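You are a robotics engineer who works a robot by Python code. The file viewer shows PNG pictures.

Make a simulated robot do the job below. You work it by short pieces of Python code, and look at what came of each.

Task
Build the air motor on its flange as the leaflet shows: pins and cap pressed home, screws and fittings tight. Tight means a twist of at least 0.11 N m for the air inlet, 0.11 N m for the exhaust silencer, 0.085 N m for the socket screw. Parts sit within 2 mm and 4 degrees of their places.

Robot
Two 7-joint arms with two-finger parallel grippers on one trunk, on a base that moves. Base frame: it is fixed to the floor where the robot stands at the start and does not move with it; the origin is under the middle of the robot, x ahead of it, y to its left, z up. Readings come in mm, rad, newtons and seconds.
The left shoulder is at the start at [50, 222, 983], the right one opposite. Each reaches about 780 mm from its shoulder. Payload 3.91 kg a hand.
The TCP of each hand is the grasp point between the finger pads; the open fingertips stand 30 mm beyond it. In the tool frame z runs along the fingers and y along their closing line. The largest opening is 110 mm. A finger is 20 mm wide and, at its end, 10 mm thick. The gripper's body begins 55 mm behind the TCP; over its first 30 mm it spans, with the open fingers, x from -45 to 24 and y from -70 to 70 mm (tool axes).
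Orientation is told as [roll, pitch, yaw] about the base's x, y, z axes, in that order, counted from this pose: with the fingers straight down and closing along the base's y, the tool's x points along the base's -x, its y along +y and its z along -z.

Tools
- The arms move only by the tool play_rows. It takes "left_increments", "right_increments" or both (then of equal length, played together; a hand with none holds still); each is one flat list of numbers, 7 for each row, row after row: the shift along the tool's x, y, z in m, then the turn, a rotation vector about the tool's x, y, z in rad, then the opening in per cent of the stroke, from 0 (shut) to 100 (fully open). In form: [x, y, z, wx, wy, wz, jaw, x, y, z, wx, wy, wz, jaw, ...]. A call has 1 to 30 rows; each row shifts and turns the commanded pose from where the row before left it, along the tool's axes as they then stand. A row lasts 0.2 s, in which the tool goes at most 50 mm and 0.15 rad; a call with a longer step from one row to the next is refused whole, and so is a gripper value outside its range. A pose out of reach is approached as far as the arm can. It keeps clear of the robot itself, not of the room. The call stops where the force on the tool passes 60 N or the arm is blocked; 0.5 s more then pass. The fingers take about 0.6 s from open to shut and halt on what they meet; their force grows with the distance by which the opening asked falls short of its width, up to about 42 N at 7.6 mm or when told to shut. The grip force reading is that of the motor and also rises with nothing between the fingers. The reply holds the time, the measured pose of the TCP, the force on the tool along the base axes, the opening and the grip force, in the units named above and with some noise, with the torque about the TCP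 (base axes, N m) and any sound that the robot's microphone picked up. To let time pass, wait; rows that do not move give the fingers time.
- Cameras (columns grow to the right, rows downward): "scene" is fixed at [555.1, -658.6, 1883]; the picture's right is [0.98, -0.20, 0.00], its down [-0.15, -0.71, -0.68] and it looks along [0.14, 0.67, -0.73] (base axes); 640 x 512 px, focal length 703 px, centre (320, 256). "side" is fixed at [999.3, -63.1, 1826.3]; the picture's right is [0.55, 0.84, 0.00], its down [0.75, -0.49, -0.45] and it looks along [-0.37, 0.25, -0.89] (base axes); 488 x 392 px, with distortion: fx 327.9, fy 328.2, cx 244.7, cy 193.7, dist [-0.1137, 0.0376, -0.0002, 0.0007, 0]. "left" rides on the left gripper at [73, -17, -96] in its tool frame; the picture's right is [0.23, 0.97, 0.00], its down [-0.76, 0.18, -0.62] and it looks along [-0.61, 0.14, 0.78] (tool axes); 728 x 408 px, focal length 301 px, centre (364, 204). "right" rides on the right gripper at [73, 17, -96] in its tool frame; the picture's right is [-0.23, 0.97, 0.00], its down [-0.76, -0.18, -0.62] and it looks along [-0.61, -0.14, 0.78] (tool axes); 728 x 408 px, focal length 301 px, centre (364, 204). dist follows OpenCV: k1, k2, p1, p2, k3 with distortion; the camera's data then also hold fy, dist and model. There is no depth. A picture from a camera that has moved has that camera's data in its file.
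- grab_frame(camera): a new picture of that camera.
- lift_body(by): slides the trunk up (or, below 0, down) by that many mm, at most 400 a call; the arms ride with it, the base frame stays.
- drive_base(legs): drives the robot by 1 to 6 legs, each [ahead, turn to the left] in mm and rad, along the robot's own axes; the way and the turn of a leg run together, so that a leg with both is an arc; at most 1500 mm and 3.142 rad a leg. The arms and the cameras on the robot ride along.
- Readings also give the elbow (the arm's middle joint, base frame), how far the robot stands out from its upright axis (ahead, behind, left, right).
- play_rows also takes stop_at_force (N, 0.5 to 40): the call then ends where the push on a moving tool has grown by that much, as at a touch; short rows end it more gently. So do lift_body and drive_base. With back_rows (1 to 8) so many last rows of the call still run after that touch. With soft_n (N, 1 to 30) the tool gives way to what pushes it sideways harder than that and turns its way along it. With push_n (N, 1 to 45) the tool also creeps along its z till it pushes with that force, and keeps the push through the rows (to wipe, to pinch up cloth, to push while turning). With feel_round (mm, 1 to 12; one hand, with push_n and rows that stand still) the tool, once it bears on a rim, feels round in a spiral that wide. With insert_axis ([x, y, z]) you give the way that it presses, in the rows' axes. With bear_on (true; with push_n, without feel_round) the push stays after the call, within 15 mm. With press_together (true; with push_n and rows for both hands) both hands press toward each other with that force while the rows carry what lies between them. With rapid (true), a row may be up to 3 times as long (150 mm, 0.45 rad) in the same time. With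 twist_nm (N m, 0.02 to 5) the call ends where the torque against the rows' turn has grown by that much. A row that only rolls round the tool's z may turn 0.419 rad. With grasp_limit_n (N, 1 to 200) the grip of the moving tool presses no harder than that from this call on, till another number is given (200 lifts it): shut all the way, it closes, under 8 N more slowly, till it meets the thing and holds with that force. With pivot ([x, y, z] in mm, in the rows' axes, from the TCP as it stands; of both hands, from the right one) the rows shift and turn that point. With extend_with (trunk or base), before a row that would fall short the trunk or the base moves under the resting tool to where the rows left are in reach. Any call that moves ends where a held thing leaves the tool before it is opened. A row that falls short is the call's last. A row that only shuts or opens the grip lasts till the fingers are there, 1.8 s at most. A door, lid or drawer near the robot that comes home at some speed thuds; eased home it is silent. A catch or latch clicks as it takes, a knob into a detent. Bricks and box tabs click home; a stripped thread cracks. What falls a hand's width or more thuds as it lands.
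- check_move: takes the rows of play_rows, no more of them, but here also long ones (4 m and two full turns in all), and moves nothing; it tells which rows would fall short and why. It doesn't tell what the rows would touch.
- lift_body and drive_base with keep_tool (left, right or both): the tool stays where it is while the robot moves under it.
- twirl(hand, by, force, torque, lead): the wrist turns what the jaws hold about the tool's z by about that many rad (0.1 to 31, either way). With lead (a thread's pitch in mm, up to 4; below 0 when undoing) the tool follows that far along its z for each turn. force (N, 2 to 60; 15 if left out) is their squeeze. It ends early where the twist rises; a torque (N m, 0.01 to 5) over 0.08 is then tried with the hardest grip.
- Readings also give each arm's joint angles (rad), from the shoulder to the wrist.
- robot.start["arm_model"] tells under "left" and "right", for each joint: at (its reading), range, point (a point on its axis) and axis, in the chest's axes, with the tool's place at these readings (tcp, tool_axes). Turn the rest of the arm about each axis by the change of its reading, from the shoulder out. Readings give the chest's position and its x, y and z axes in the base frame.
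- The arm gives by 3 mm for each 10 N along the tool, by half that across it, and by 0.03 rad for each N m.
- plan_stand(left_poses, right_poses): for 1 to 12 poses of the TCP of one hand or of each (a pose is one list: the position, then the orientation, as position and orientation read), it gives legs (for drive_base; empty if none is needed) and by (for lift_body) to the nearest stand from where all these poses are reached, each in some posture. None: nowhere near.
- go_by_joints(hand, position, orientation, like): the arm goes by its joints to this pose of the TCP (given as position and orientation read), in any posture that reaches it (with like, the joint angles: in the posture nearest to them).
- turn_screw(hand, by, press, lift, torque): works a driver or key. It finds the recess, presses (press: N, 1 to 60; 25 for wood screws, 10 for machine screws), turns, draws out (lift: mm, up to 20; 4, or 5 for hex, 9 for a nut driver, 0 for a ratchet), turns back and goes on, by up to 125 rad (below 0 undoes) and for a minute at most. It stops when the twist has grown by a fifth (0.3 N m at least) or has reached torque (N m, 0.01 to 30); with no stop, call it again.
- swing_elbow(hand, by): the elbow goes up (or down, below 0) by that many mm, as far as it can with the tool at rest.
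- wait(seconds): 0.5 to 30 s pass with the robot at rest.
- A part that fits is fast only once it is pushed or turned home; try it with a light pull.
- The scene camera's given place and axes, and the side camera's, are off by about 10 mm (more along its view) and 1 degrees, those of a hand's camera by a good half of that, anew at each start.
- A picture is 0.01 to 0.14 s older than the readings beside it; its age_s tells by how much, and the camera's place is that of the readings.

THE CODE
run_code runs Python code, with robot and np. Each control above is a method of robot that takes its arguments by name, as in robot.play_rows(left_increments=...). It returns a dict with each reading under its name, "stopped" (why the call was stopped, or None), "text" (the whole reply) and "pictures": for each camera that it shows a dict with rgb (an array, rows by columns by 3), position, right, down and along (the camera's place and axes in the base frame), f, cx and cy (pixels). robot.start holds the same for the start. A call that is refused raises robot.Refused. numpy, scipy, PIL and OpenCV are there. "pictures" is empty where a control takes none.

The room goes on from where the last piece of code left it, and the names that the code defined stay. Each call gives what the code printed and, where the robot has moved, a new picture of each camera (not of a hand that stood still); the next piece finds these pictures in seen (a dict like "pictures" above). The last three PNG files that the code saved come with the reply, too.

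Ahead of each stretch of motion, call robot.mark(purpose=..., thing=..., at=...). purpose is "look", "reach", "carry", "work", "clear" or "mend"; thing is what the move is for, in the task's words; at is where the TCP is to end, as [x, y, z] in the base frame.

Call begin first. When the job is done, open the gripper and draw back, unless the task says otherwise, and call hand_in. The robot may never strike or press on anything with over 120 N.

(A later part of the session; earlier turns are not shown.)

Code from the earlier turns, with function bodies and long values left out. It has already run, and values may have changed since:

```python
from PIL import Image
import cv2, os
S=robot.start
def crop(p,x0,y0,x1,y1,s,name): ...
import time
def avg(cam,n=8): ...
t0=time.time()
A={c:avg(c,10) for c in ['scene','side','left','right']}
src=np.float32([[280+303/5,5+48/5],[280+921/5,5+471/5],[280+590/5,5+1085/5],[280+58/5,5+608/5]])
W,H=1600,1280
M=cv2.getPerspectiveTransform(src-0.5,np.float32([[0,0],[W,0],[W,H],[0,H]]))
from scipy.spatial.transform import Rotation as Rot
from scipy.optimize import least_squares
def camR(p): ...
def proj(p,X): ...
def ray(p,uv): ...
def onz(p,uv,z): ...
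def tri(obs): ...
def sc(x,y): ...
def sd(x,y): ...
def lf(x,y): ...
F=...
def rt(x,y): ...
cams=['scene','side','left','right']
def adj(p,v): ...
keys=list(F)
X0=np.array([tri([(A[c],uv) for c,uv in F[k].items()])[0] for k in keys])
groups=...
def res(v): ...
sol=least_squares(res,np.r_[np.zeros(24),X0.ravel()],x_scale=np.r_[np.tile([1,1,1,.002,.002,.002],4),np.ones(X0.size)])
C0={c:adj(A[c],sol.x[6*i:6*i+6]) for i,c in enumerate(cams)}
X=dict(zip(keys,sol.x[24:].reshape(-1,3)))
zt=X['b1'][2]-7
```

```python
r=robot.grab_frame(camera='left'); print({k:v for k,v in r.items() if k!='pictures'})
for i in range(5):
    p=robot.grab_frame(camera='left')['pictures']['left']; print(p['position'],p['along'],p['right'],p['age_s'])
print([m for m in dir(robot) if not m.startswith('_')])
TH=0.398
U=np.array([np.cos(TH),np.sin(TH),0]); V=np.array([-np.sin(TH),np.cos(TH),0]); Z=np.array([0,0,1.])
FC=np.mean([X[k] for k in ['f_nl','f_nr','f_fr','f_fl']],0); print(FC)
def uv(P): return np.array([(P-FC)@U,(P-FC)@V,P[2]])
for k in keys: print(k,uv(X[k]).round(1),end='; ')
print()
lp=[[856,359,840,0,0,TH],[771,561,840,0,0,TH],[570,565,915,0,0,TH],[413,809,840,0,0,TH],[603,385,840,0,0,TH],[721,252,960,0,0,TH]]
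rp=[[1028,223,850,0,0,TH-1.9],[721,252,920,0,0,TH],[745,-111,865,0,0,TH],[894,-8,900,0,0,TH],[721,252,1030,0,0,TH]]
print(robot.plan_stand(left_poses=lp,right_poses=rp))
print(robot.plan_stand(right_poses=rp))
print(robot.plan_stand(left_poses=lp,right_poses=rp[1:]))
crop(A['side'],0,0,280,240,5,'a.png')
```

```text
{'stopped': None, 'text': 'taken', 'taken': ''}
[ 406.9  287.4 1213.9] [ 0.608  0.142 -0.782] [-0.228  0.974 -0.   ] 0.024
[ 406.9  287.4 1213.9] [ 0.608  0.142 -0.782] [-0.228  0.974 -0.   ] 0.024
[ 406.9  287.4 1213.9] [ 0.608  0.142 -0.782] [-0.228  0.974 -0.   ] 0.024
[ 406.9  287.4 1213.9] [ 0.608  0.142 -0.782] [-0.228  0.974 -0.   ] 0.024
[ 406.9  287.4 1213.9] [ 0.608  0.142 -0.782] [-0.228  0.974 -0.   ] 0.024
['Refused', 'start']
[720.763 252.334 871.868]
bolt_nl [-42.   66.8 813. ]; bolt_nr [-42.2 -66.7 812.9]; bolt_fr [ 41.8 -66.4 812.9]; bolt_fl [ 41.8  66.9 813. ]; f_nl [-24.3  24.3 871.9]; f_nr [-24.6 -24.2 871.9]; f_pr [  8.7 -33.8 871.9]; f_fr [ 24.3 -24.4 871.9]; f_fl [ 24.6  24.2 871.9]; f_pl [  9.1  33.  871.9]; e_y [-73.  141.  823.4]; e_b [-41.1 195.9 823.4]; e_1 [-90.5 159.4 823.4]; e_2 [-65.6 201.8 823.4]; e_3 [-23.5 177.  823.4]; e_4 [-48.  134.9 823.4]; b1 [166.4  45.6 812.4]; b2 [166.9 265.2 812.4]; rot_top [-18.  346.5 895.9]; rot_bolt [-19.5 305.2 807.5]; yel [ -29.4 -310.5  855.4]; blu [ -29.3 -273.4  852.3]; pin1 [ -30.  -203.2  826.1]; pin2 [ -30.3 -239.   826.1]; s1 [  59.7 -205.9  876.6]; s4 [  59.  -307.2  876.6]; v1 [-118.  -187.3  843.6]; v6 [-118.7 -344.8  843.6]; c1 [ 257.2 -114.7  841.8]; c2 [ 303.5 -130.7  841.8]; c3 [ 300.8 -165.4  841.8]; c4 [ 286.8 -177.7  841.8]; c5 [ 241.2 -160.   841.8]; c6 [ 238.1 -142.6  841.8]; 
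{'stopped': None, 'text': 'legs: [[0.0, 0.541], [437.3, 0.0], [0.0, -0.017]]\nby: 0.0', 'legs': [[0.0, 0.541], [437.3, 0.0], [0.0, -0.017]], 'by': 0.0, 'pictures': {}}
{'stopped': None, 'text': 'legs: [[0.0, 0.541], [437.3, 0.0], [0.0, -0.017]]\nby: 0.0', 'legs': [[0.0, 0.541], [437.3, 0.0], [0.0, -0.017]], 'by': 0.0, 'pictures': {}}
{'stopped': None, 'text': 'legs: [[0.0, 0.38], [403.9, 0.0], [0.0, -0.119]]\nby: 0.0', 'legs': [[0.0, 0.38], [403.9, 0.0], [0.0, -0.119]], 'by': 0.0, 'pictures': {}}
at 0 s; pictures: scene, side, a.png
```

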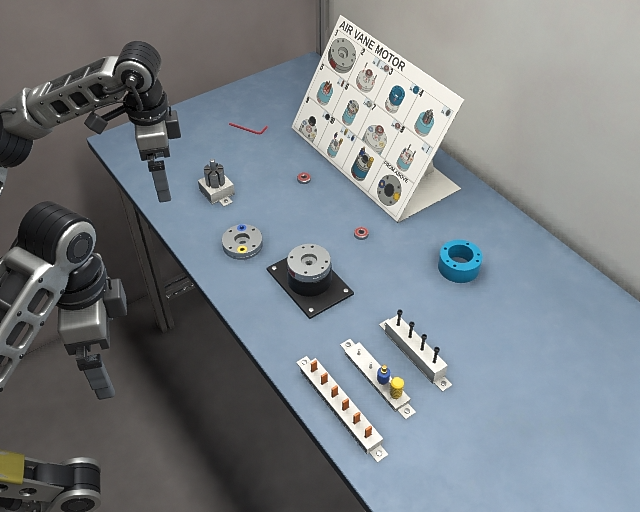

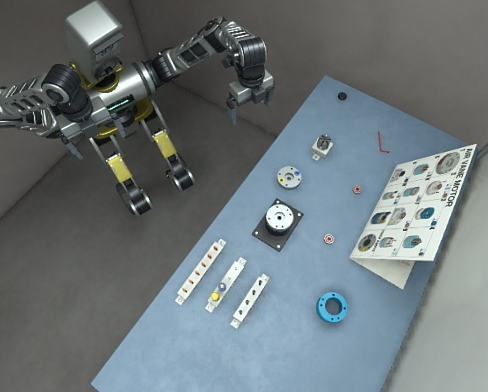

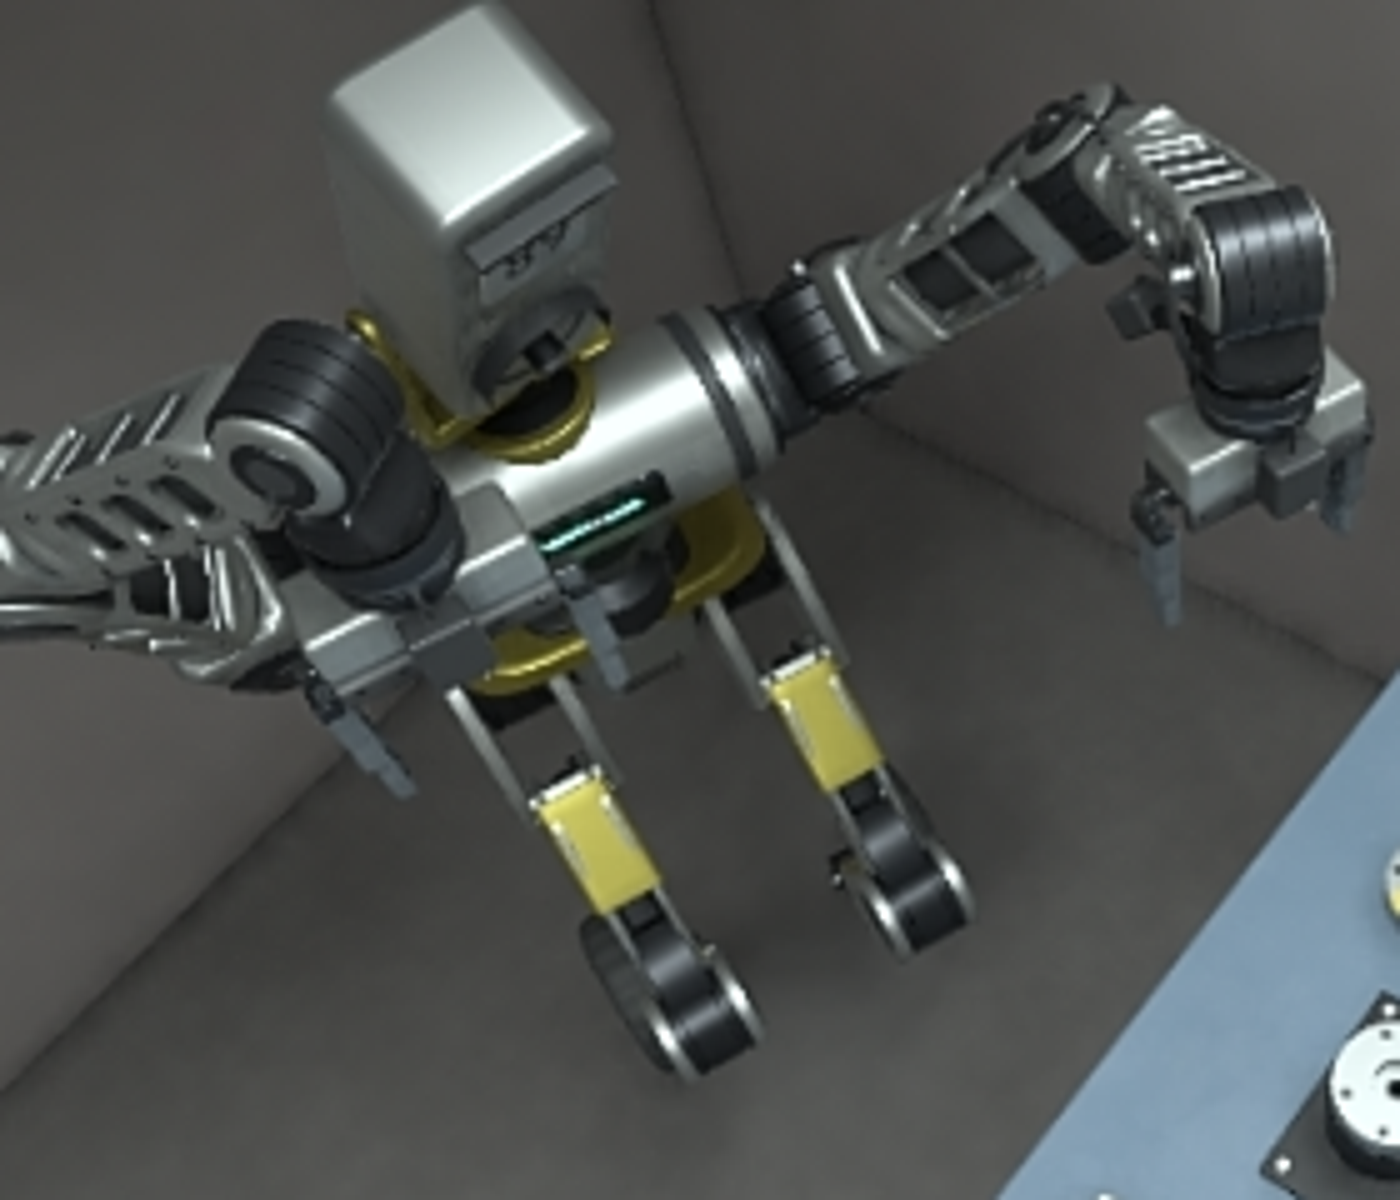

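```python
print('knee',tri([(C0['scene'],(78,482)),(C0['side'],(140,203))]))
AM=S['arm_model']
def fk(hand,q,full=False):
    m=AM[hand]; R=np.eye(3); t=np.zeros(3); pts=[]
    for i in range(7):
        a=np.array(m['axis'][i]); a=a/np.linalg.norm(a); p=np.array(m['point'][i])
        pts.append(R@p+t)
        Ri=Rot.from_rotvec(a*(q[i]-m['at'][i])).as_matrix()
        t=t+R@(p-Ri@p); R=R@Ri
    T=np.array(m['tool_axes']).T
    u_,s_,vt=np.linalg.svd(T); T=u_@vt
    if full: return R@np.array(m['tcp'])+t,R@T,pts
    return R@np.array(m['tcp'])+t,R@T
R0=np.diag([-1.,1,-1])
def ori2R(o): return Rot.from_euler('xyz',o).as_matrix()@R0
def R2ori(R): return Rot.from_matrix(R@R0.T).as_euler('xyz')
def Ryaw(y,tilt=0,roll=0): return Rot.from_euler('z',y).as_matrix()@Rot.from_euler('y',-tilt).as_matrix()@Rot.from_euler('x',roll).as_matrix()@R0
def ik(hand,p,R,q0=None,w=0.02):
    m=AM[hand]; lo,hi=np.array(m['range']).T
    if q0 is None: q0=np.array(m['at'])
    q0=np.clip(q0,lo+1e-3,hi-1e-3)
    def f(q):
        pp,RR=fk(hand,q)
        return np.r_[(pp-p)/10,Rot.from_matrix(RR@R.T).as_rotvec()*20,w*((q-(lo+hi)/2)/((hi-lo)/2))**4*np.r_[np.ones(6),0.1]]
    s=least_squares(f,q0,bounds=(lo,hi),max_nfev=60)
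    return s.x,np.linalg.norm(s.fun[:6])*10
# poses in flange frame (u,v,z,yaw rel.)
tests=[('right','pin',-30,-203,850,0),('right','v1',-118,-187,868,0),('right','v6',-118,-345,868,0),('right','s',60,-206,905,0),('right','fl',0,0,900,0),('right','fl',0,0,1020,0),('right','cyl',272,-145,850,-1.9),
('left','b1',166,46,838,0.6),('left','b2',166,265,838,0.5),('left','rot',-18,347,915,0.5),('left','end',-57,168,840,0.5),('left','cap',-68,632,840,1.5),('left','fl',0,0,900,0.3),('left','fl',0,0,1000,0.3)]
for bu,bv,cz in [(-350,110,983),(-350,110,1080),(-400,110,983),(-400,110,1080),(-400,60,1040)]:
    print(bu,bv,cz)
    for h,n,u_,v_,z_,y_ in tests:
        best=None
        for j7 in (-2.5,0,2.5):
            q0=np.array(AM[h]['at']); q0[6]=j7
            q,e=ik(h,np.array([u_-bu,v_-bv,z_-cz]),Ryaw(y_),q0)
            if best is None or e<best[1]-0.1: best=(q,e)
            if e<0.5: break
        print('  ',h,n,best[0].round(2),round(best[1],1),fk(h,best[0],True)[2][3].round(0)+[bu,bv,cz])
```

```text
knee (array([295.565, -80.467, 732.871]), [array([27.8, 13.7]), array([ -0.8, -13.7])])
-350 110 983
   right pin [ 1.89  1.41 -1.69  2.24 -1.41  1.69 -2.3 ] 0.0 [-235. -403. 1002.]
   right v1 [ 1.26  1.58 -0.88  2.51 -1.23  1.79 -2.17] 6.4 [-285. -410.  991.]
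   right v6 [ 1.51  1.96 -1.25  2.19 -1.39  1.78 -2.9 ] 0.0 [-395. -395.  995.]
   right s [ 2.12  1.12 -1.88  1.83 -1.3   1.69 -2.45] 0.0 [-173. -372. 1054.]
   right fl [ 2.14  0.64 -1.82  2.05 -1.12  1.46 -1.81] 0.0 [ -86. -274. 1114.]
   right fl [ 2.39  0.58 -1.79  1.81 -0.85  1.66 -1.95] 0.0 [-121. -259. 1170.]
   right cyl [ 1.74  0.31 -1.83  0.53 -1.31  1.6  -1.04] 0.0 [ -14. -184. 1026.]
   left b1 [ 1.75 -0.13 -1.74  0.86 -1.31  1.54 -1.57] 0.0 [ -12.  273. 1031.]
   left b2 [ 1.95  0.49 -2.01  1.4  -1.2   1.38 -1.84] 0.0 [ -45.  457. 1074.]
   left rot [ 2.25  1.09 -1.89  2.18 -1.15  1.64 -1.59] 0.0 [-176.  587. 1076.]
   left end [ 1.96  0.48 -1.76  2.22 -1.29  1.37 -0.96] 0.0 [ -46.  451. 1083.]
   left cap [ 1.83  1.81 -1.62  1.86 -1.57  1.79 -1.59] 0.0 [-350.  626.  969.]
   left fl [ 2.04 -0.09 -1.7   1.48 -1.08  1.45 -1.34] 0.0 [ -36.  285. 1114.]
   left fl [ 2.24 -0.11 -1.65  1.28 -0.89  1.62 -1.46] 0.0 [ -69.  279. 1164.]
-350 110 1080
   right pin [ 1.6   1.42 -1.76  2.25 -1.67  1.44 -2.3 ] 0.0 [-235. -403. 1078.]
   right v1 [ 0.75  1.61 -0.88  2.51 -1.6   1.49 -2.23] 15.3 [-289. -410. 1087.]
   right v6 [ 1.43  1.98 -1.56  2.22 -1.6   1.45 -2.9 ] 0.0 [-400. -393. 1094.]
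   right s [ 1.85  1.17 -1.86  1.9  -1.48  1.51 -2.43] 0.0 [-171. -379. 1111.]
   right fl [ 1.88  0.64 -1.87  2.12 -1.42  1.35 -1.72] 0.0 [ -61. -276. 1150.]
   right fl [ 2.18  0.64 -1.8   2.02 -1.07  1.5  -1.83] 0.0 [ -92. -274. 1220.]
   right cyl [ 1.56  0.32 -1.77  0.55 -1.4   1.45 -1.02] 0.0 [ -12. -188. 1071.]
   left b1 [ 1.62 -0.15 -1.91  0.86 -1.3   1.34 -1.57] 0.0 [  -9.  268. 1087.]
   left b2 [ 1.74  0.49 -2.02  1.4  -1.35  1.24 -1.8 ] 0.0 [ -31.  456. 1117.]
   left rot [ 1.89  1.14 -1.83  2.27 -1.45  1.51 -1.54] 0.0 [-165.  595. 1119.]
   left end [ 1.71  0.44 -1.89  2.22 -1.63  1.29 -0.88] 0.0 [ -25.  443. 1112.]
   left cap [ 1.7   1.82 -1.84  1.86 -1.64  1.44 -1.6 ] 0.0 [-354.  625. 1068.]
   left fl [ 1.76 -0.09 -1.72  1.54 -1.37  1.41 -1.24] 0.0 [ -10.  285. 1133.]
   left fl [ 2.05 -0.09 -1.7   1.47 -1.08  1.46 -1.34] 0.0 [ -37.  285. 1213.]
-400 110 983
   right pin [ 1.93  1.27 -1.78  2.05 -1.42  1.64 -2.36] 0.0 [-248. -391. 1017.]
   right v1 [ 1.95  1.45 -1.64  2.38 -1.32  1.75 -2.19] 0.0 [-298. -405. 1002.]
   right v6 [ 1.84  1.77 -1.54  2.05 -1.47  1.86 -2.84] 0.0 [-387. -408.  973.]
   right s [ 2.08  0.98 -1.91  1.61 -1.29  1.65 -2.55] 0.0 [-189. -349. 1065.]
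   right fl [ 2.09  0.59 -1.84  1.86 -1.15  1.48 -1.95] 0.0 [-123. -261. 1107.]
   right fl [ 2.36  0.51 -1.86  1.62 -0.89  1.67 -2.09] 0.0 [-156. -240. 1170.]
   right cyl [ 1.69  0.11 -1.96  0.14 -1.19  1.54 -1.23] 27.9 [ -53. -128. 1011.]
   left b1 [ 1.66 -0.4  -1.57  0.21 -1.52  1.63 -1.93] 3.8 [ -85.  197. 1006.]
   left b2 [ 1.9   0.35 -2.05  1.08 -1.12  1.41 -2.02] 0.0 [ -76.  417. 1066.]
   left rot [ 2.16  0.99 -1.86  1.98 -1.2   1.64 -1.68] 0.0 [-198.  571. 1078.]
   left end [ 1.93  0.47 -1.78  2.05 -1.3   1.39 -1.13] 0.0 [ -93.  451. 1076.]
   left cap [ 1.73  1.65 -1.56  1.71 -1.56  1.73 -1.58] 0.0 [-353.  630.  983.]
   left fl [ 1.99 -0.12 -1.73  1.28 -1.11  1.5  -1.49] 0.0 [ -81.  277. 1100.]
   left fl [ 2.2  -0.17 -1.72  1.06 -0.91  1.66 -1.63] 0.0 [-114.  262. 1151.]
-400 110 1080
   right pin [ 1.77  1.26 -1.94  2.06 -1.6   1.38 -2.35] 0.0 [-243. -390. 1094.]
   right v1 [ 1.47  1.48 -1.56  2.42 -1.65  1.52 -2.2 ] 0.0 [-304. -407. 1075.]
   right v6 [ 1.74  1.81 -1.79  2.09 -1.63  1.54 -2.86] 0.0 [-400. -406. 1067.]
   right s [ 1.78  1.04 -1.8   1.68 -1.47  1.51 -2.51] 0.0 [-185. -359. 1110.]
   right fl [ 1.85  0.6  -1.87  1.92 -1.4   1.37 -1.87] 0.0 [-102. -264. 1145.]
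   right fl [ 2.16  0.57 -1.86  1.83 -1.09  1.51 -1.98] 0.0 [-130. -258. 1219.]
   right cyl [ 1.52  0.12 -1.86  0.14 -1.3   1.39 -1.23] 27.0 [ -53. -128. 1060.]
   left b1 [ 1.47 -0.4  -1.57  0.21 -1.63  1.47 -1.93] 4.2 [ -85.  197. 1053.]
   left b2 [ 1.68  0.36 -1.99  1.08 -1.29  1.29 -1.98] 0.0 [ -66.  420. 1103.]
   left rot [ 1.92  1.03 -1.89  2.07 -1.43  1.47 -1.64] 0.0 [-189.  578. 1131.]
   left end [ 1.68  0.46 -1.86  2.04 -1.6   1.32 -1.07] 0.0 [ -75.  447. 1103.]
   left cap [ 1.45  1.65 -1.62  1.71 -1.59  1.4  -1.58] 0.0 [-352.  630. 1079.]
   left fl [ 1.74 -0.11 -1.74  1.35 -1.36  1.43 -1.41] 0.0 [ -60.  280. 1127.]
   left fl [ 2.   -0.12 -1.73  1.27 -1.1   1.51 -1.5 ] 0.0 [ -82.  276. 1199.]
-400 60 1040
   right pin [ 1.88  1.14 -1.93  2.11 -1.5   1.44 -2.19] 0.0 [-212. -424. 1077.]
   right v1 [ 1.89  1.29 -1.83  2.46 -1.48  1.53 -1.98] 0.0 [-252. -443. 1067.]
   right v6 [ 1.75  1.75 -1.66  2.22 -1.54  1.66 -2.67] 0.0 [-382. -459. 1032.]
   right s [ 1.94  0.92 -1.89  1.7  -1.35  1.52 -2.4 ] 0.0 [-165. -387. 1105.]
   right fl [ 2.04  0.41 -1.95  1.83 -1.19  1.3  -1.85] 0.0 [ -96. -263. 1159.]
   right fl [ 2.26  0.39 -1.87  1.68 -0.94  1.51 -1.98] 0.0 [-128. -259. 1215.]
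   right cyl [ 1.59  0.04 -1.92  0.14 -1.22  1.46 -1.15] 25.6 [ -52. -154. 1040.]
   left b1 [ 1.69 -0.14 -2.    0.65 -1.14  1.41 -1.81] 0.0 [ -59.  223. 1067.]
   left b2 [ 1.77  0.48 -2.01  1.13 -1.26  1.35 -2.07] 0.0 [ -81.  403. 1086.]
   left rot [ 1.97  1.17 -1.81  2.02 -1.38  1.62 -1.8 ] 0.0 [-224.  548. 1088.]
   left end [ 1.87  0.63 -1.93  2.15 -1.46  1.29 -1.18] 0.0 [-107.  442. 1107.]
   left cap [ 1.57  1.64 -1.6   1.53 -1.57  1.54 -1.75] 0.0 [-352.  580. 1039.]
   left fl [ 1.88  0.05 -1.76  1.52 -1.25  1.42 -1.43] 0.0 [ -65.  279. 1127.]
   left fl [ 2.13  0.03 -1.77  1.4  -0.99  1.52 -1.55] 0.0 [ -95.  272. 1195.]
at 0 s; pictures: none, as the robot has not moved
```

```python
print('knee',tri([(C0['scene'],(78,482)),(C0['side'],(186,178))]))
print('yellow thigh end',tri([(C0['scene'],(22,457)),(C0['side'],(881/5,760/5))]))
for z in (600,650,700,750,800,850):
    print(z,'hipL',onz(C0['side'],(762/5,545/5),z).round(0),'hipR',onz(C0['side'],(490/5,692/5),z).round(0),'waist',onz(C0['side'],(650/5,625/5),z).round(0),'thighL',onz(C0['side'],(800/5,668/5),z).round(0),'thighR',onz(C0['side'],(570/5,795/5),z).round(0))
crop(A['scene'],0,380,200,512,5,'a.png')
im=(np.clip(A['scene']['fl']/255,0,1)**0.6*255).astype(np.uint8); crop(im,70,120,270,350,5,'b.png')
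im=(np.clip(A['right']['fl']/255,0,1)**0.7*255).astype(np.uint8); crop(im,0,0,728,408,2,'c.png')
```

```text
knee (array([157.087, 137.257, 396.511]), [array([-1.2, -0.9]), array([-0.1,  0.7])])
yellow thigh end (array([ 75.868, 151.17 , 521.061]), [array([-0.4, -0.3]), array([-0. ,  0.2])])
600 hipL [-162.  160.  600.] hipR [-149. -135.  600.] waist [-134.   26.  600.] thighL [ -4. 124. 600.] thighR [   4. -115.  600.]
650 hipL [-115.  151.  650.] hipR [-103. -132.  650.] waist [-88.  23. 650.] thighL [ 37. 117. 650.] thighR [  44. -113.  650.]
700 hipL [-67. 142. 700.] hipR [ -56. -128.  700.] waist [-42.  19. 700.] thighL [ 77. 109. 700.] thighR [  85. -110.  700.]
750 hipL [-20. 133. 750.] hipR [  -9. -125.  750.] waist [  5.  16. 750.] thighL [118. 102. 750.] thighR [ 125. -108.  750.]
800 hipL [ 27. 124. 800.] hipR [  38. -122.  800.] waist [ 51.  12. 800.] thighL [159.  94. 800.] thighR [ 166. -105.  800.]
850 hipL [ 75. 115. 850.] hipR [  85. -119.  850.] waist [ 97.   9. 850.] thighL [200.  87. 850.] thighR [ 206. -103.  850.]
at 0 s; pictures: a.png, b.png, c.png
```

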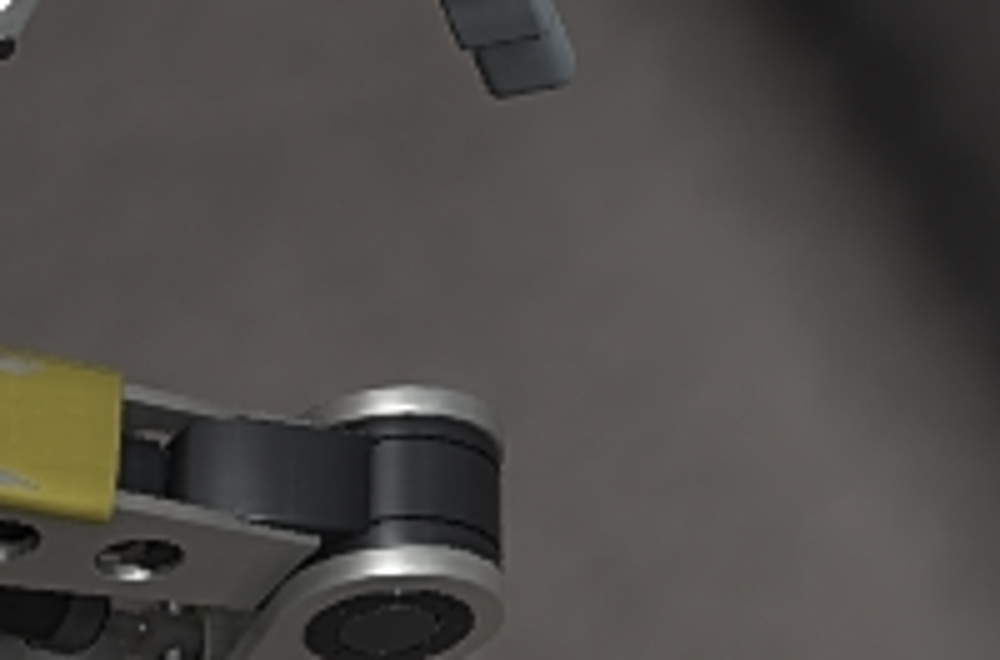

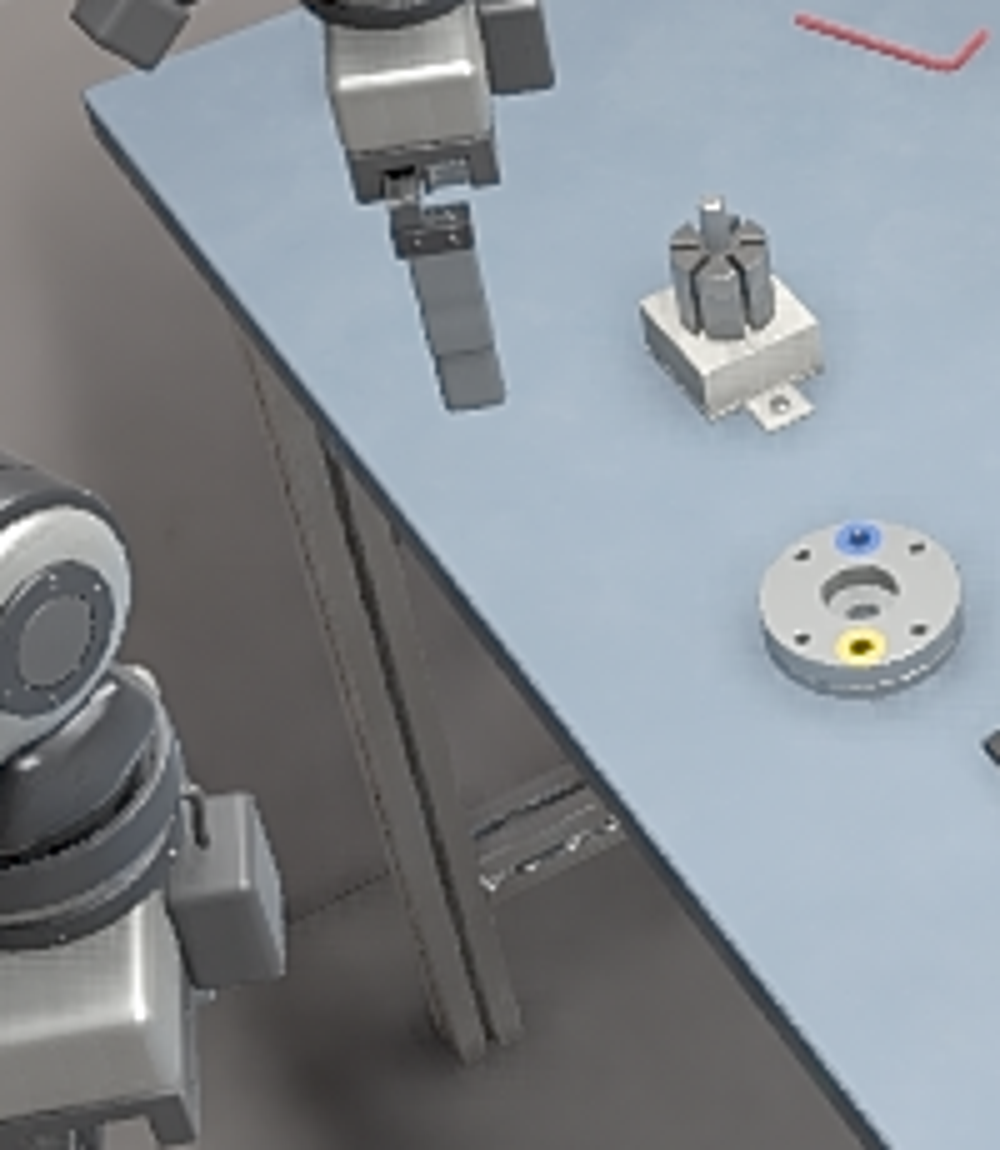

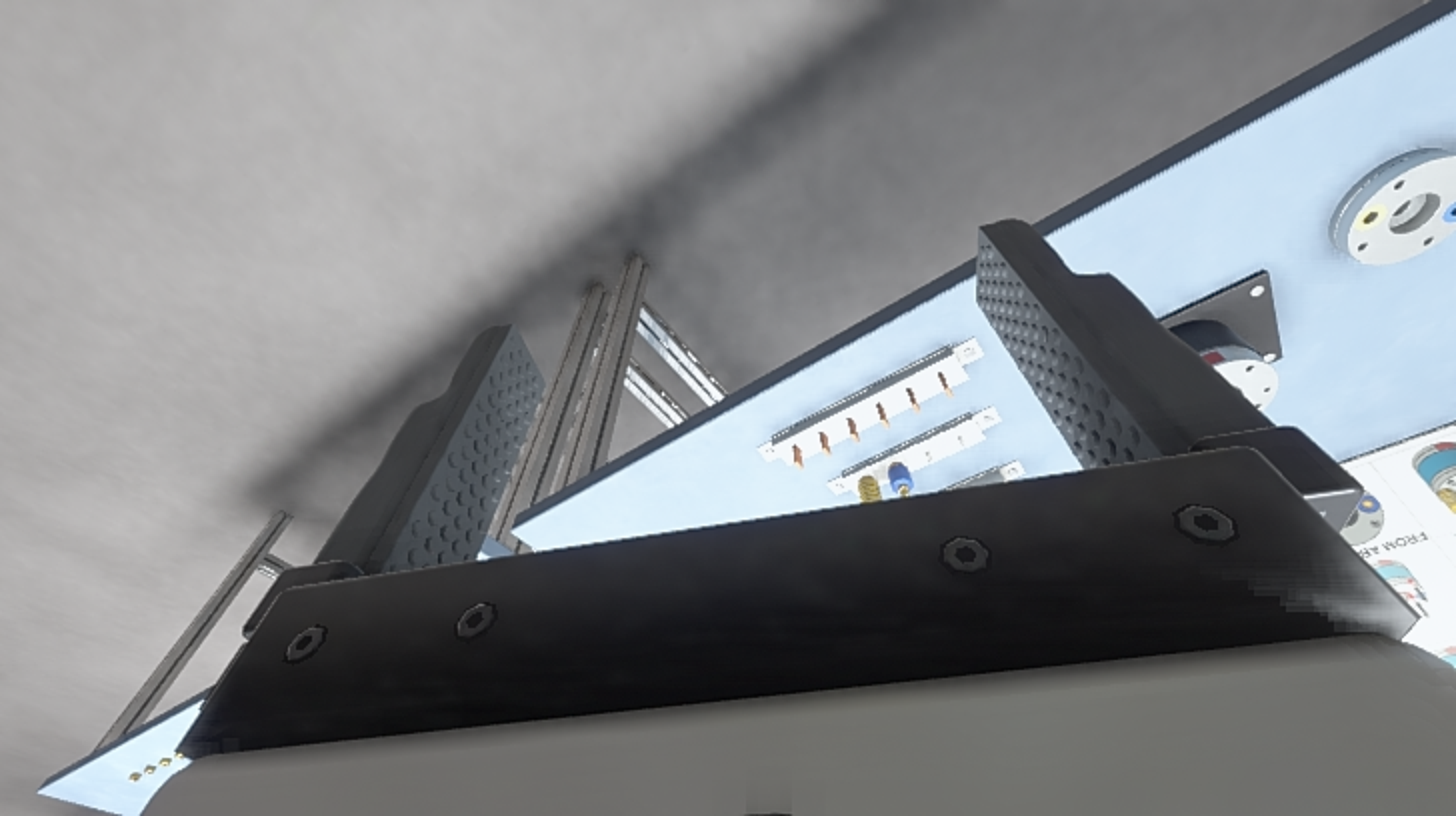

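```python
def W(u,v,z): return np.array([FC[0],FC[1],0])+U*u+V*v+Z*z
tgt=W(-347,135,0)
def arcs(legs):
    x=y=h=0
    for L,a in legs:
        x+=L/a*(np.sin(h+a)-np.sin(h)); y+=-L/a*(np.cos(h+a)-np.cos(h)); h+=a
    return np.array([x,y,h])
al=0.85
s=least_squares(lambda L:arcs([[L[0],al],[L[1],TH-al]])[:2]-tgt[:2],[100,300]); print(s.x,tgt)
legs=[[float(s.x[0]),al],[float(s.x[1]),TH-al]]
LOG=[]
robot.mark(purpose='reach',thing='dowel pin',at=[float(a) for a in W(44,33,1179)])
r=robot.drive_base(legs=legs); LOG.append(r); print(r['text'])
```

```text
[ 36.644 392.931] [348.563 242.293   0.   ]
t: 4.9
left_position: [668.5, 712.3, 1119.5]
left_orientation: [-0.001, 0.0, 0.407]
left_contact_force: [0.2, 0.2, 0.1]
left_ft_torque: [0.01, 0.0, -0.03]
left_width: 110.2
left_finger_force: 0.0
left_joint angles: [2.428, 0.543, -2.077, 0.888, -1.002, 2.012, -2.854]
left_elbow: [416.3, 669.4, 1175.5]
right_position: [746.0, 304.5, 1179.7]
right_orientation: [0.002, 0.001, 0.405]
right_contact_force: [0.3, 0.4, 0.6]
right_ft_torque: [0.0, 0.01, -0.02]
right_width: 110.1
right_finger_force: 0.1
right_joint angles: [2.609, 0.243, -1.958, 1.037, -0.651, 2.012, -2.34]
right_elbow: [643.0, 72.1, 1233.8]
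trunk travel left (down, up): [-225.0, 257.0]
robot x, y, heading: [347.9, 241.6, 0.403]
stands out: [525.0, 293.0, 429.0, 349.0]
chest position: [347.2, 243.8, 982.3]
chest axes: [[0.9189, 0.3945, -0.0002], [-0.3945, 0.9189, 0.0], [0.0001, 0.0001, 1.0]]
at 5 s; pictures: scene, right, left, side
```

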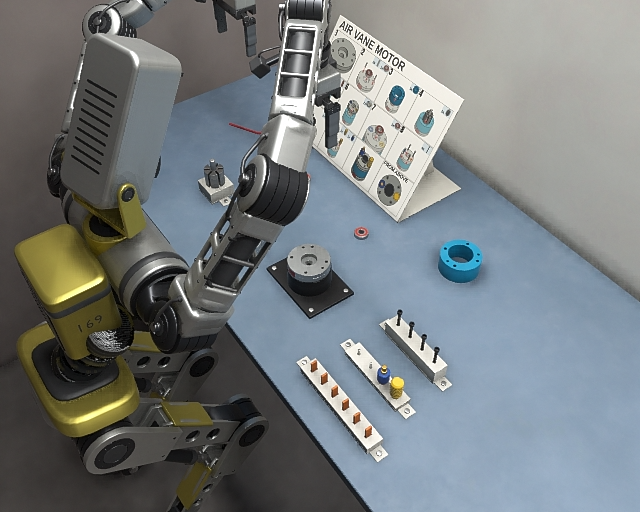

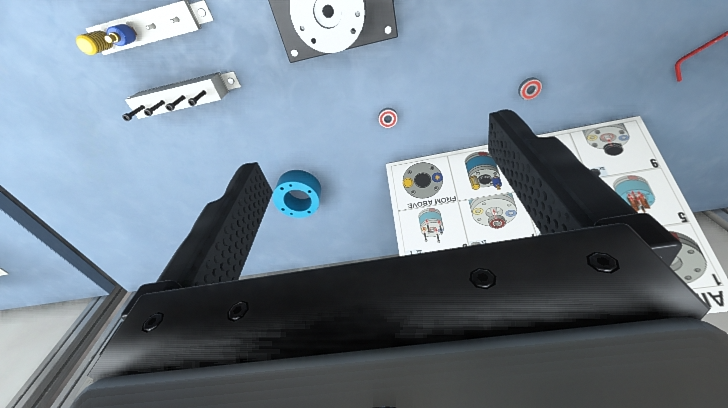

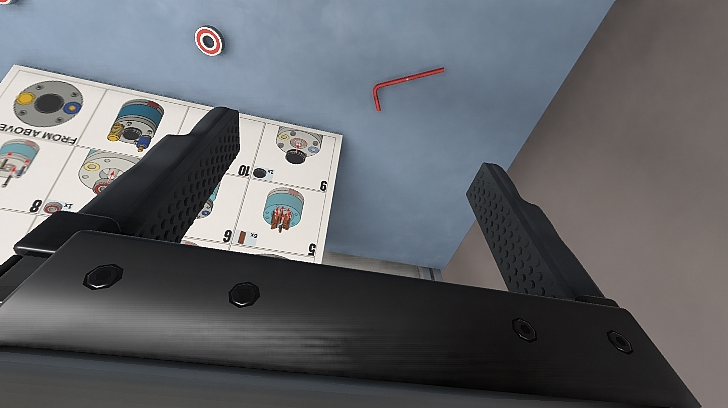

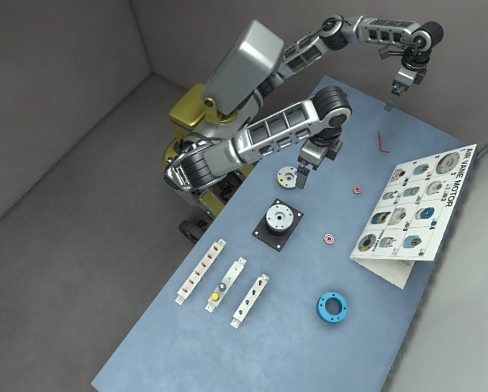

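```python
L1=avg('left',4); R1=avg('right',4)
def rot180(p,x0,y0,x1,y1,s,name):
    c=Image.fromarray(p['rgb'][y0:y1,x0:x1]).resize((int((x1-x0)*s),int((y1-y0)*s)),Image.LANCZOS).rotate(180); c.save(name)
rot180(L1,0,60,350,270,4.5,'a.png')
rot180(R1,380,110,728,320,4.5,'b.png')
crop(R1,60,0,420,230,4.5,'c.png')
```

```text
at 5 s; pictures: a.png, b.png, c.png
```

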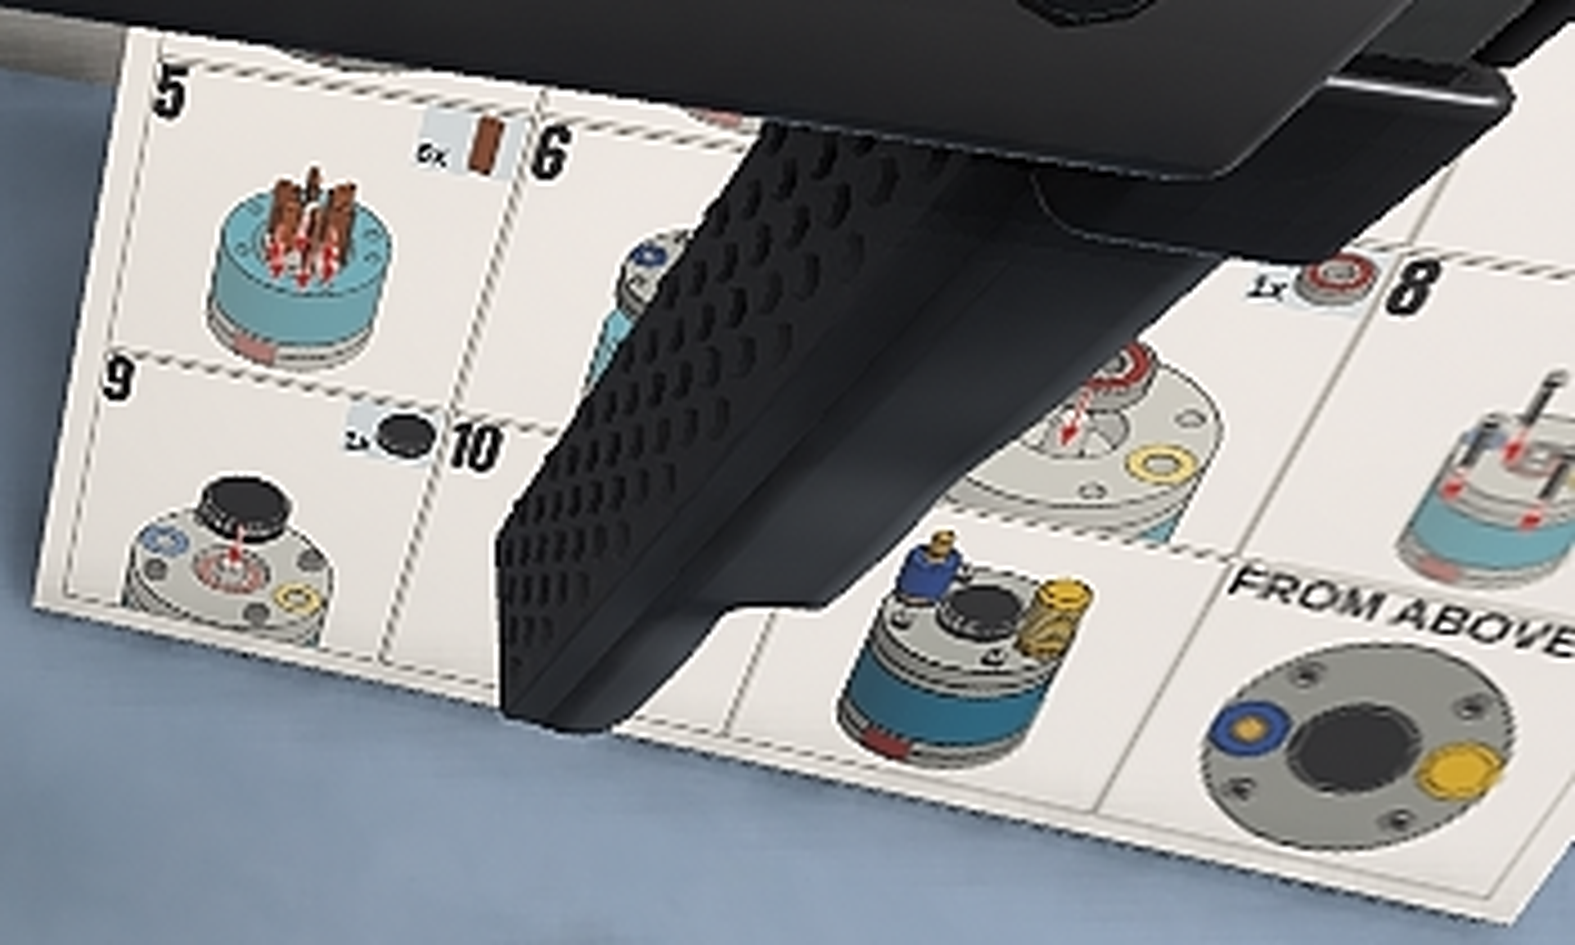

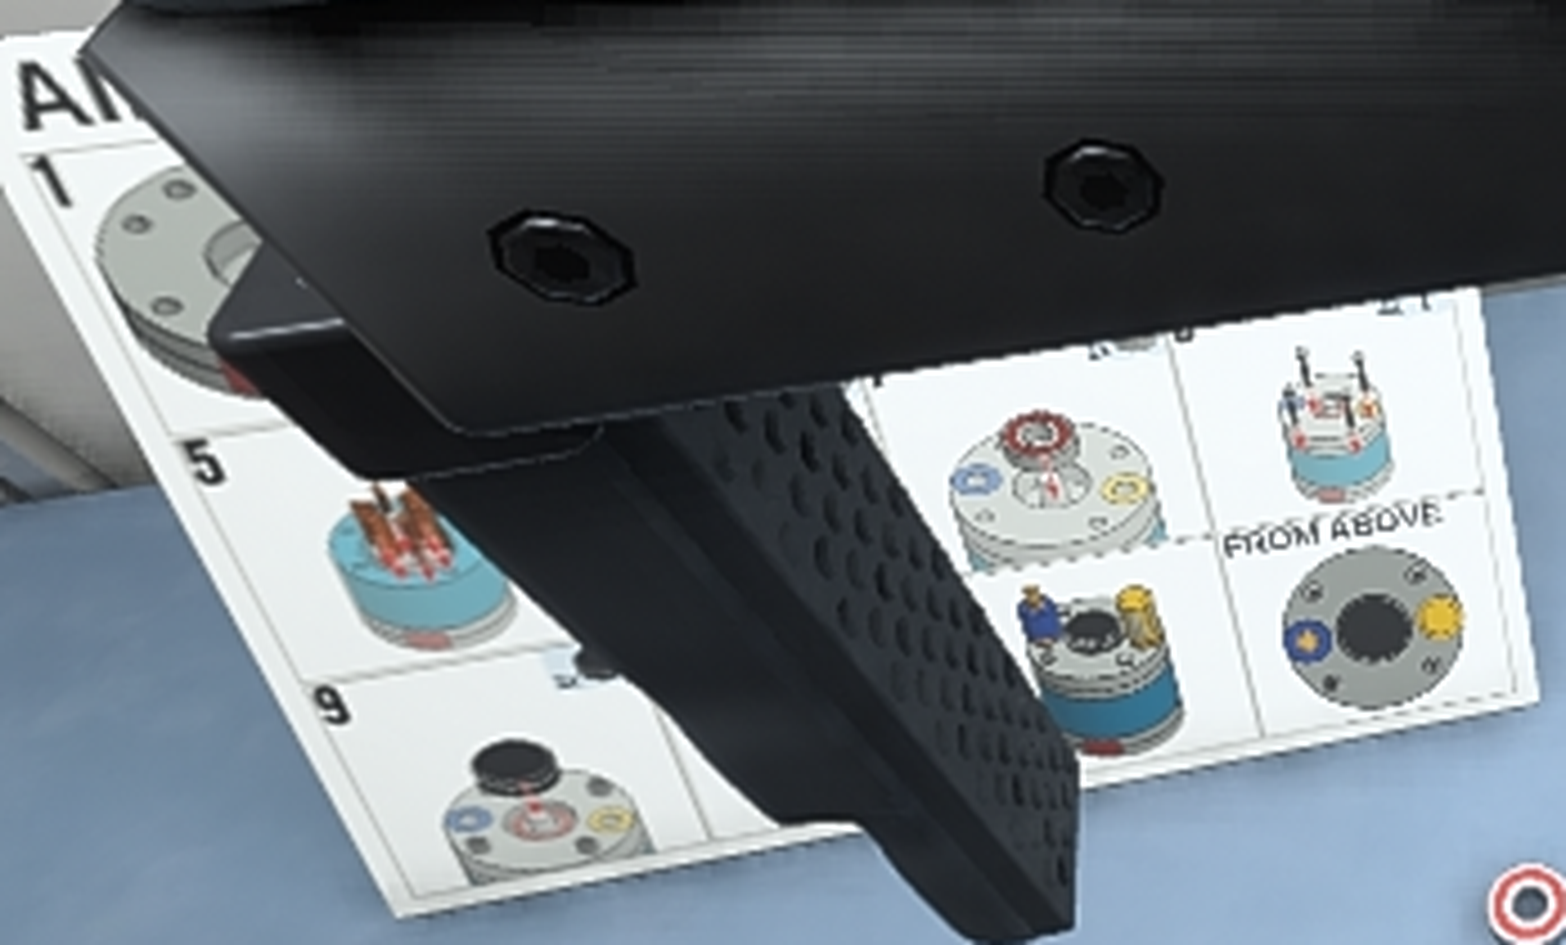

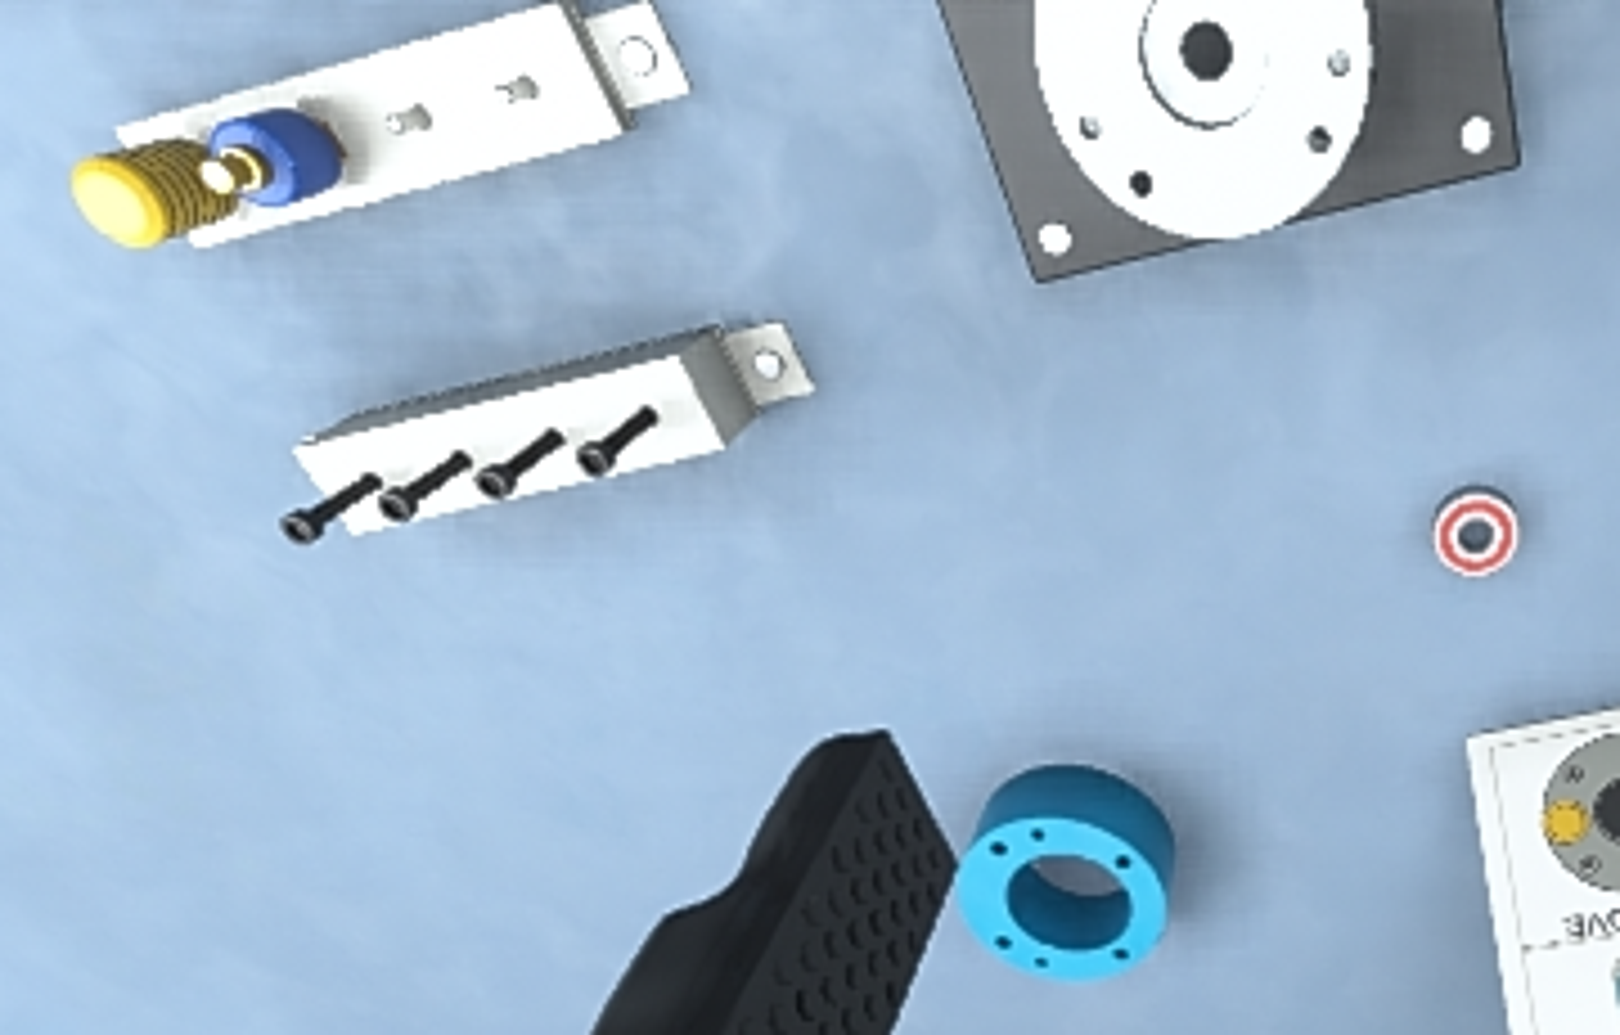

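```python
HK={'left':'left_increments','right':'right_increments'}
def meas(r,h): return np.array(r[h+'_position'],float),ori2R(r[h+'_orientation'])
def angs(R,ref=0):
    e=R2ori(R); y=e[2]-TH; y=ref+(y-ref+np.pi)%(2*np.pi)-np.pi
    return np.array([y,-e[1],e[0]])
def Rang(a): return Ryaw(a[0]+TH,a[1],a[2])
CMD={}
for h in ('left','right'):
    p,R=meas(r,h); CMD[h]=dict(p=p,a=np.array([0.405-TH,0,0]),jaw=100.)
def polyline(P,rad):
    P=[np.array(p,float) for p in P]; out=[P[0]]
    for i in range(1,len(P)-1):
        a=P[i-1]-P[i]; b=P[i+1]-P[i]; la=np.linalg.norm(a); lb=np.linalg.norm(b)
        if la<1e-6 or lb<1e-6: continue
        ra=min(rad,la*(0.5 if i>1 else 0.7)); rb=min(rad,lb*(0.5 if i<len(P)-2 else 0.7))
        s0=P[i]+a/la*ra; s1=P[i]+b/lb*rb
        for t in np.linspace(0,1,15): out.append((1-t)**2*s0+2*t*(1-t)*P[i]+t*t*s1)
    out.append(P[-1]); return np.array(out)
def smooth(t): t=np.clip(t,0,1); return t*t*(3-2*t)
def prof(t,e=0.3):
    t=np.clip(t,0,1); v=1/(1-e)
    return np.where(t<e,v*t*t/(2*e),np.where(t>1-e,1-v*(1-t)**2/(2*e),v*(t-e/2)))
def plan(h,pts,a=None,jaw=None,vmax=40,wmax=0.13,rad=60,n=None,aw=(0,1),jw=(0,1),start=None):
    c=start or CMD[h]
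    a=c['a'] if a is None else np.array(a if np.ndim(a) else [a,0,0],float)
    jaw=c['jaw'] if jaw is None else jaw
    pl=polyline([c['p']]+list(pts),rad); s=np.r_[0,np.cumsum(np.linalg.norm(np.diff(pl,axis=0),axis=1))]
    da=np.linalg.norm(a-c['a'])
    if n is None: n=int(np.ceil(max(s[-1]/vmax/0.7,da/wmax/0.85/(aw[1]-aw[0]),2)))
    out=[]
    for i in range(1,n+1):
        t=i/n; ss=prof(t)*s[-1]
        p=np.array([np.interp(ss,s,pl[:,k]) for k in range(3)])
        out.append(dict(p=p,a=c['a']+(a-c['a'])*prof((t-aw[0])/(aw[1]-aw[0]),0.15),jaw=float(c['jaw']+(jaw-c['jaw'])*np.clip((t-jw[0])/(jw[1]-jw[0]),0,1))))
    return out
def rows(h,seq,start=None):
    c=start or CMD[h]; out=[]
    for s in seq:
        R=Rang(c['a']); out+=list(R.T@(s['p']-c['p'])/1000)+list(Rot.from_matrix(R.T@Rang(s['a'])).as_rotvec())+[s['jaw']]; c=s
    return [float(x) for x in out]
def brief(r,hs):
    for h in hs:
        p,R=meas(r,h); c=CMD[h]
        print(h,'t',r['t'],'uvz',uv(p).round(1),'meas-cmd',np.array([(p-c['p'])@U,(p-c['p'])@V,(p-c['p'])[2]]).round(1),'ang',(angs(R,c['a'][0])-c['a']).round(3),'F',r[h+'_contact_force'],'T',r[h+'_ft_torque'],'w',r[h+'_width'],'g',r[h+'_finger_force'],'q',r[h+'_joint angles'],'chest',r['chest position'])
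    known=('stopped','text','t','pictures','trunk travel left (down, up)','robot x, y, heading','stands out','chest position','chest axes')
    ex={k:v for k,v in r.items() if k not in known and not (k.split('_')[0] in('left','right') and k.split('_',1)[1] in ('position','orientation','contact_force','ft_torque','width','finger_force','joint angles','elbow'))}
    if r['stopped'] or ex: print('STOP',r['stopped'],ex)
def play(seqs,**kw):
    n=max(len(s) for s in seqs.values())
    seqs={h:s+[s[-1]]*(n-len(s)) for h,s in seqs.items()}
    global r
    for i in range(0,n,30):
        r=robot.play_rows(**{HK[h]:rows(h,s[i:i+30]) for h,s in seqs.items()},**kw)
        for h,s in seqs.items(): CMD[h]=dict(s[i:i+30][-1])
        r['cmd']={h:dict(CMD[h]) for h in CMD}; LOG.append(r)
        if r['stopped']: break
    brief(r,seqs); return r
def check(seqs):
    n=max(len(s) for s in seqs.values())
    seqs={h:s+[s[-1]]*(n-len(s)) for h,s in seqs.items()}
    print(n,'rows:',robot.check_move(**{HK[h]:rows(h,s[:30]) for h,s in seqs.items()})['text'])
def mark(purpose,thing,p): robot.mark(purpose=purpose,thing=thing,at=[round(float(x),1) for x in p])
sr=plan('right',[W(-20,-170,1010),W(-30,-203,895)],a=-np.pi/2,jaw=16,rad=100)
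sl=plan('left',[W(160,280,1010),W(167,265,900)],a=0.5,jaw=36,n=len(sr),rad=100)
check({'right':sr,'left':sl})
print(uv(CMD['left']['p']),uv(CMD['right']['p']))
```

```text
15 rows: every row is in reach
[ 130.093  444.271 1119.5  ] [  43.482   38.308 1179.7  ]
at 5 s; pictures: scene, side
```

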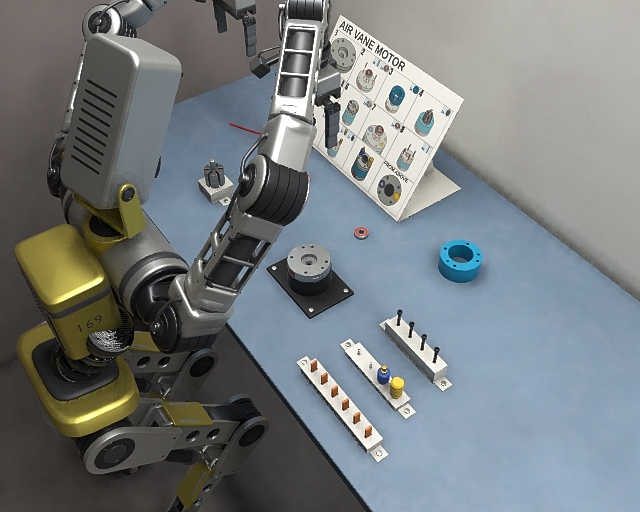

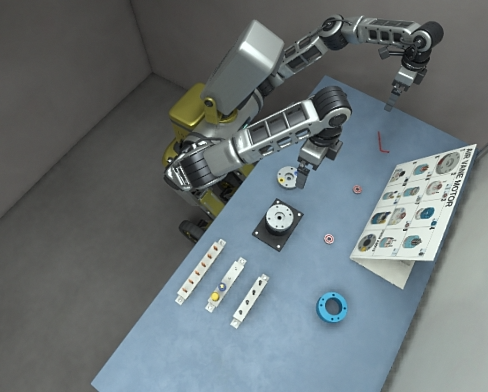

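```python
mark('reach','dowel pin',W(-30,-203,851))
play({'right':sr})
R2=avg('right',4); print(R2['position'],R2['along'])
crop(R2,230,20,500,230,5,'a.png')
```

```text
right t 8.3 uvz [ -29.8 -203.   894.7] meas-cmd [ 0.2  0.  -0.3] ang [-0.004 -0.    -0.001] F [-0.3, -0.1, 1.0] T [-0.03, -0.01, 0.02] w 17.8 g 0.1 q [2.519, 1.431, -2.185, 2.166, -1.29, 1.775, -0.836] chest [347.9, 243.6, 982.1]
STOP None {"right joints allow a turn about the tool's z of": [3.84, -2.094], 'cmd': {'left': {'p': array([ 668.5,  712.3, 1119.5]), 'a': array([0.007, 0.   , 0.   ]), 'jaw': 100.0}, 'right': {'p': array([771.786,  53.573, 895.   ]), 'a': array([-1.571,  0.   ,  0.   ]), 'jaw': 16.0}}}
[761.6 128.3 990.5] [ 0.104 -0.615 -0.781]
at 8 s; pictures: scene, right, side, a.png
```

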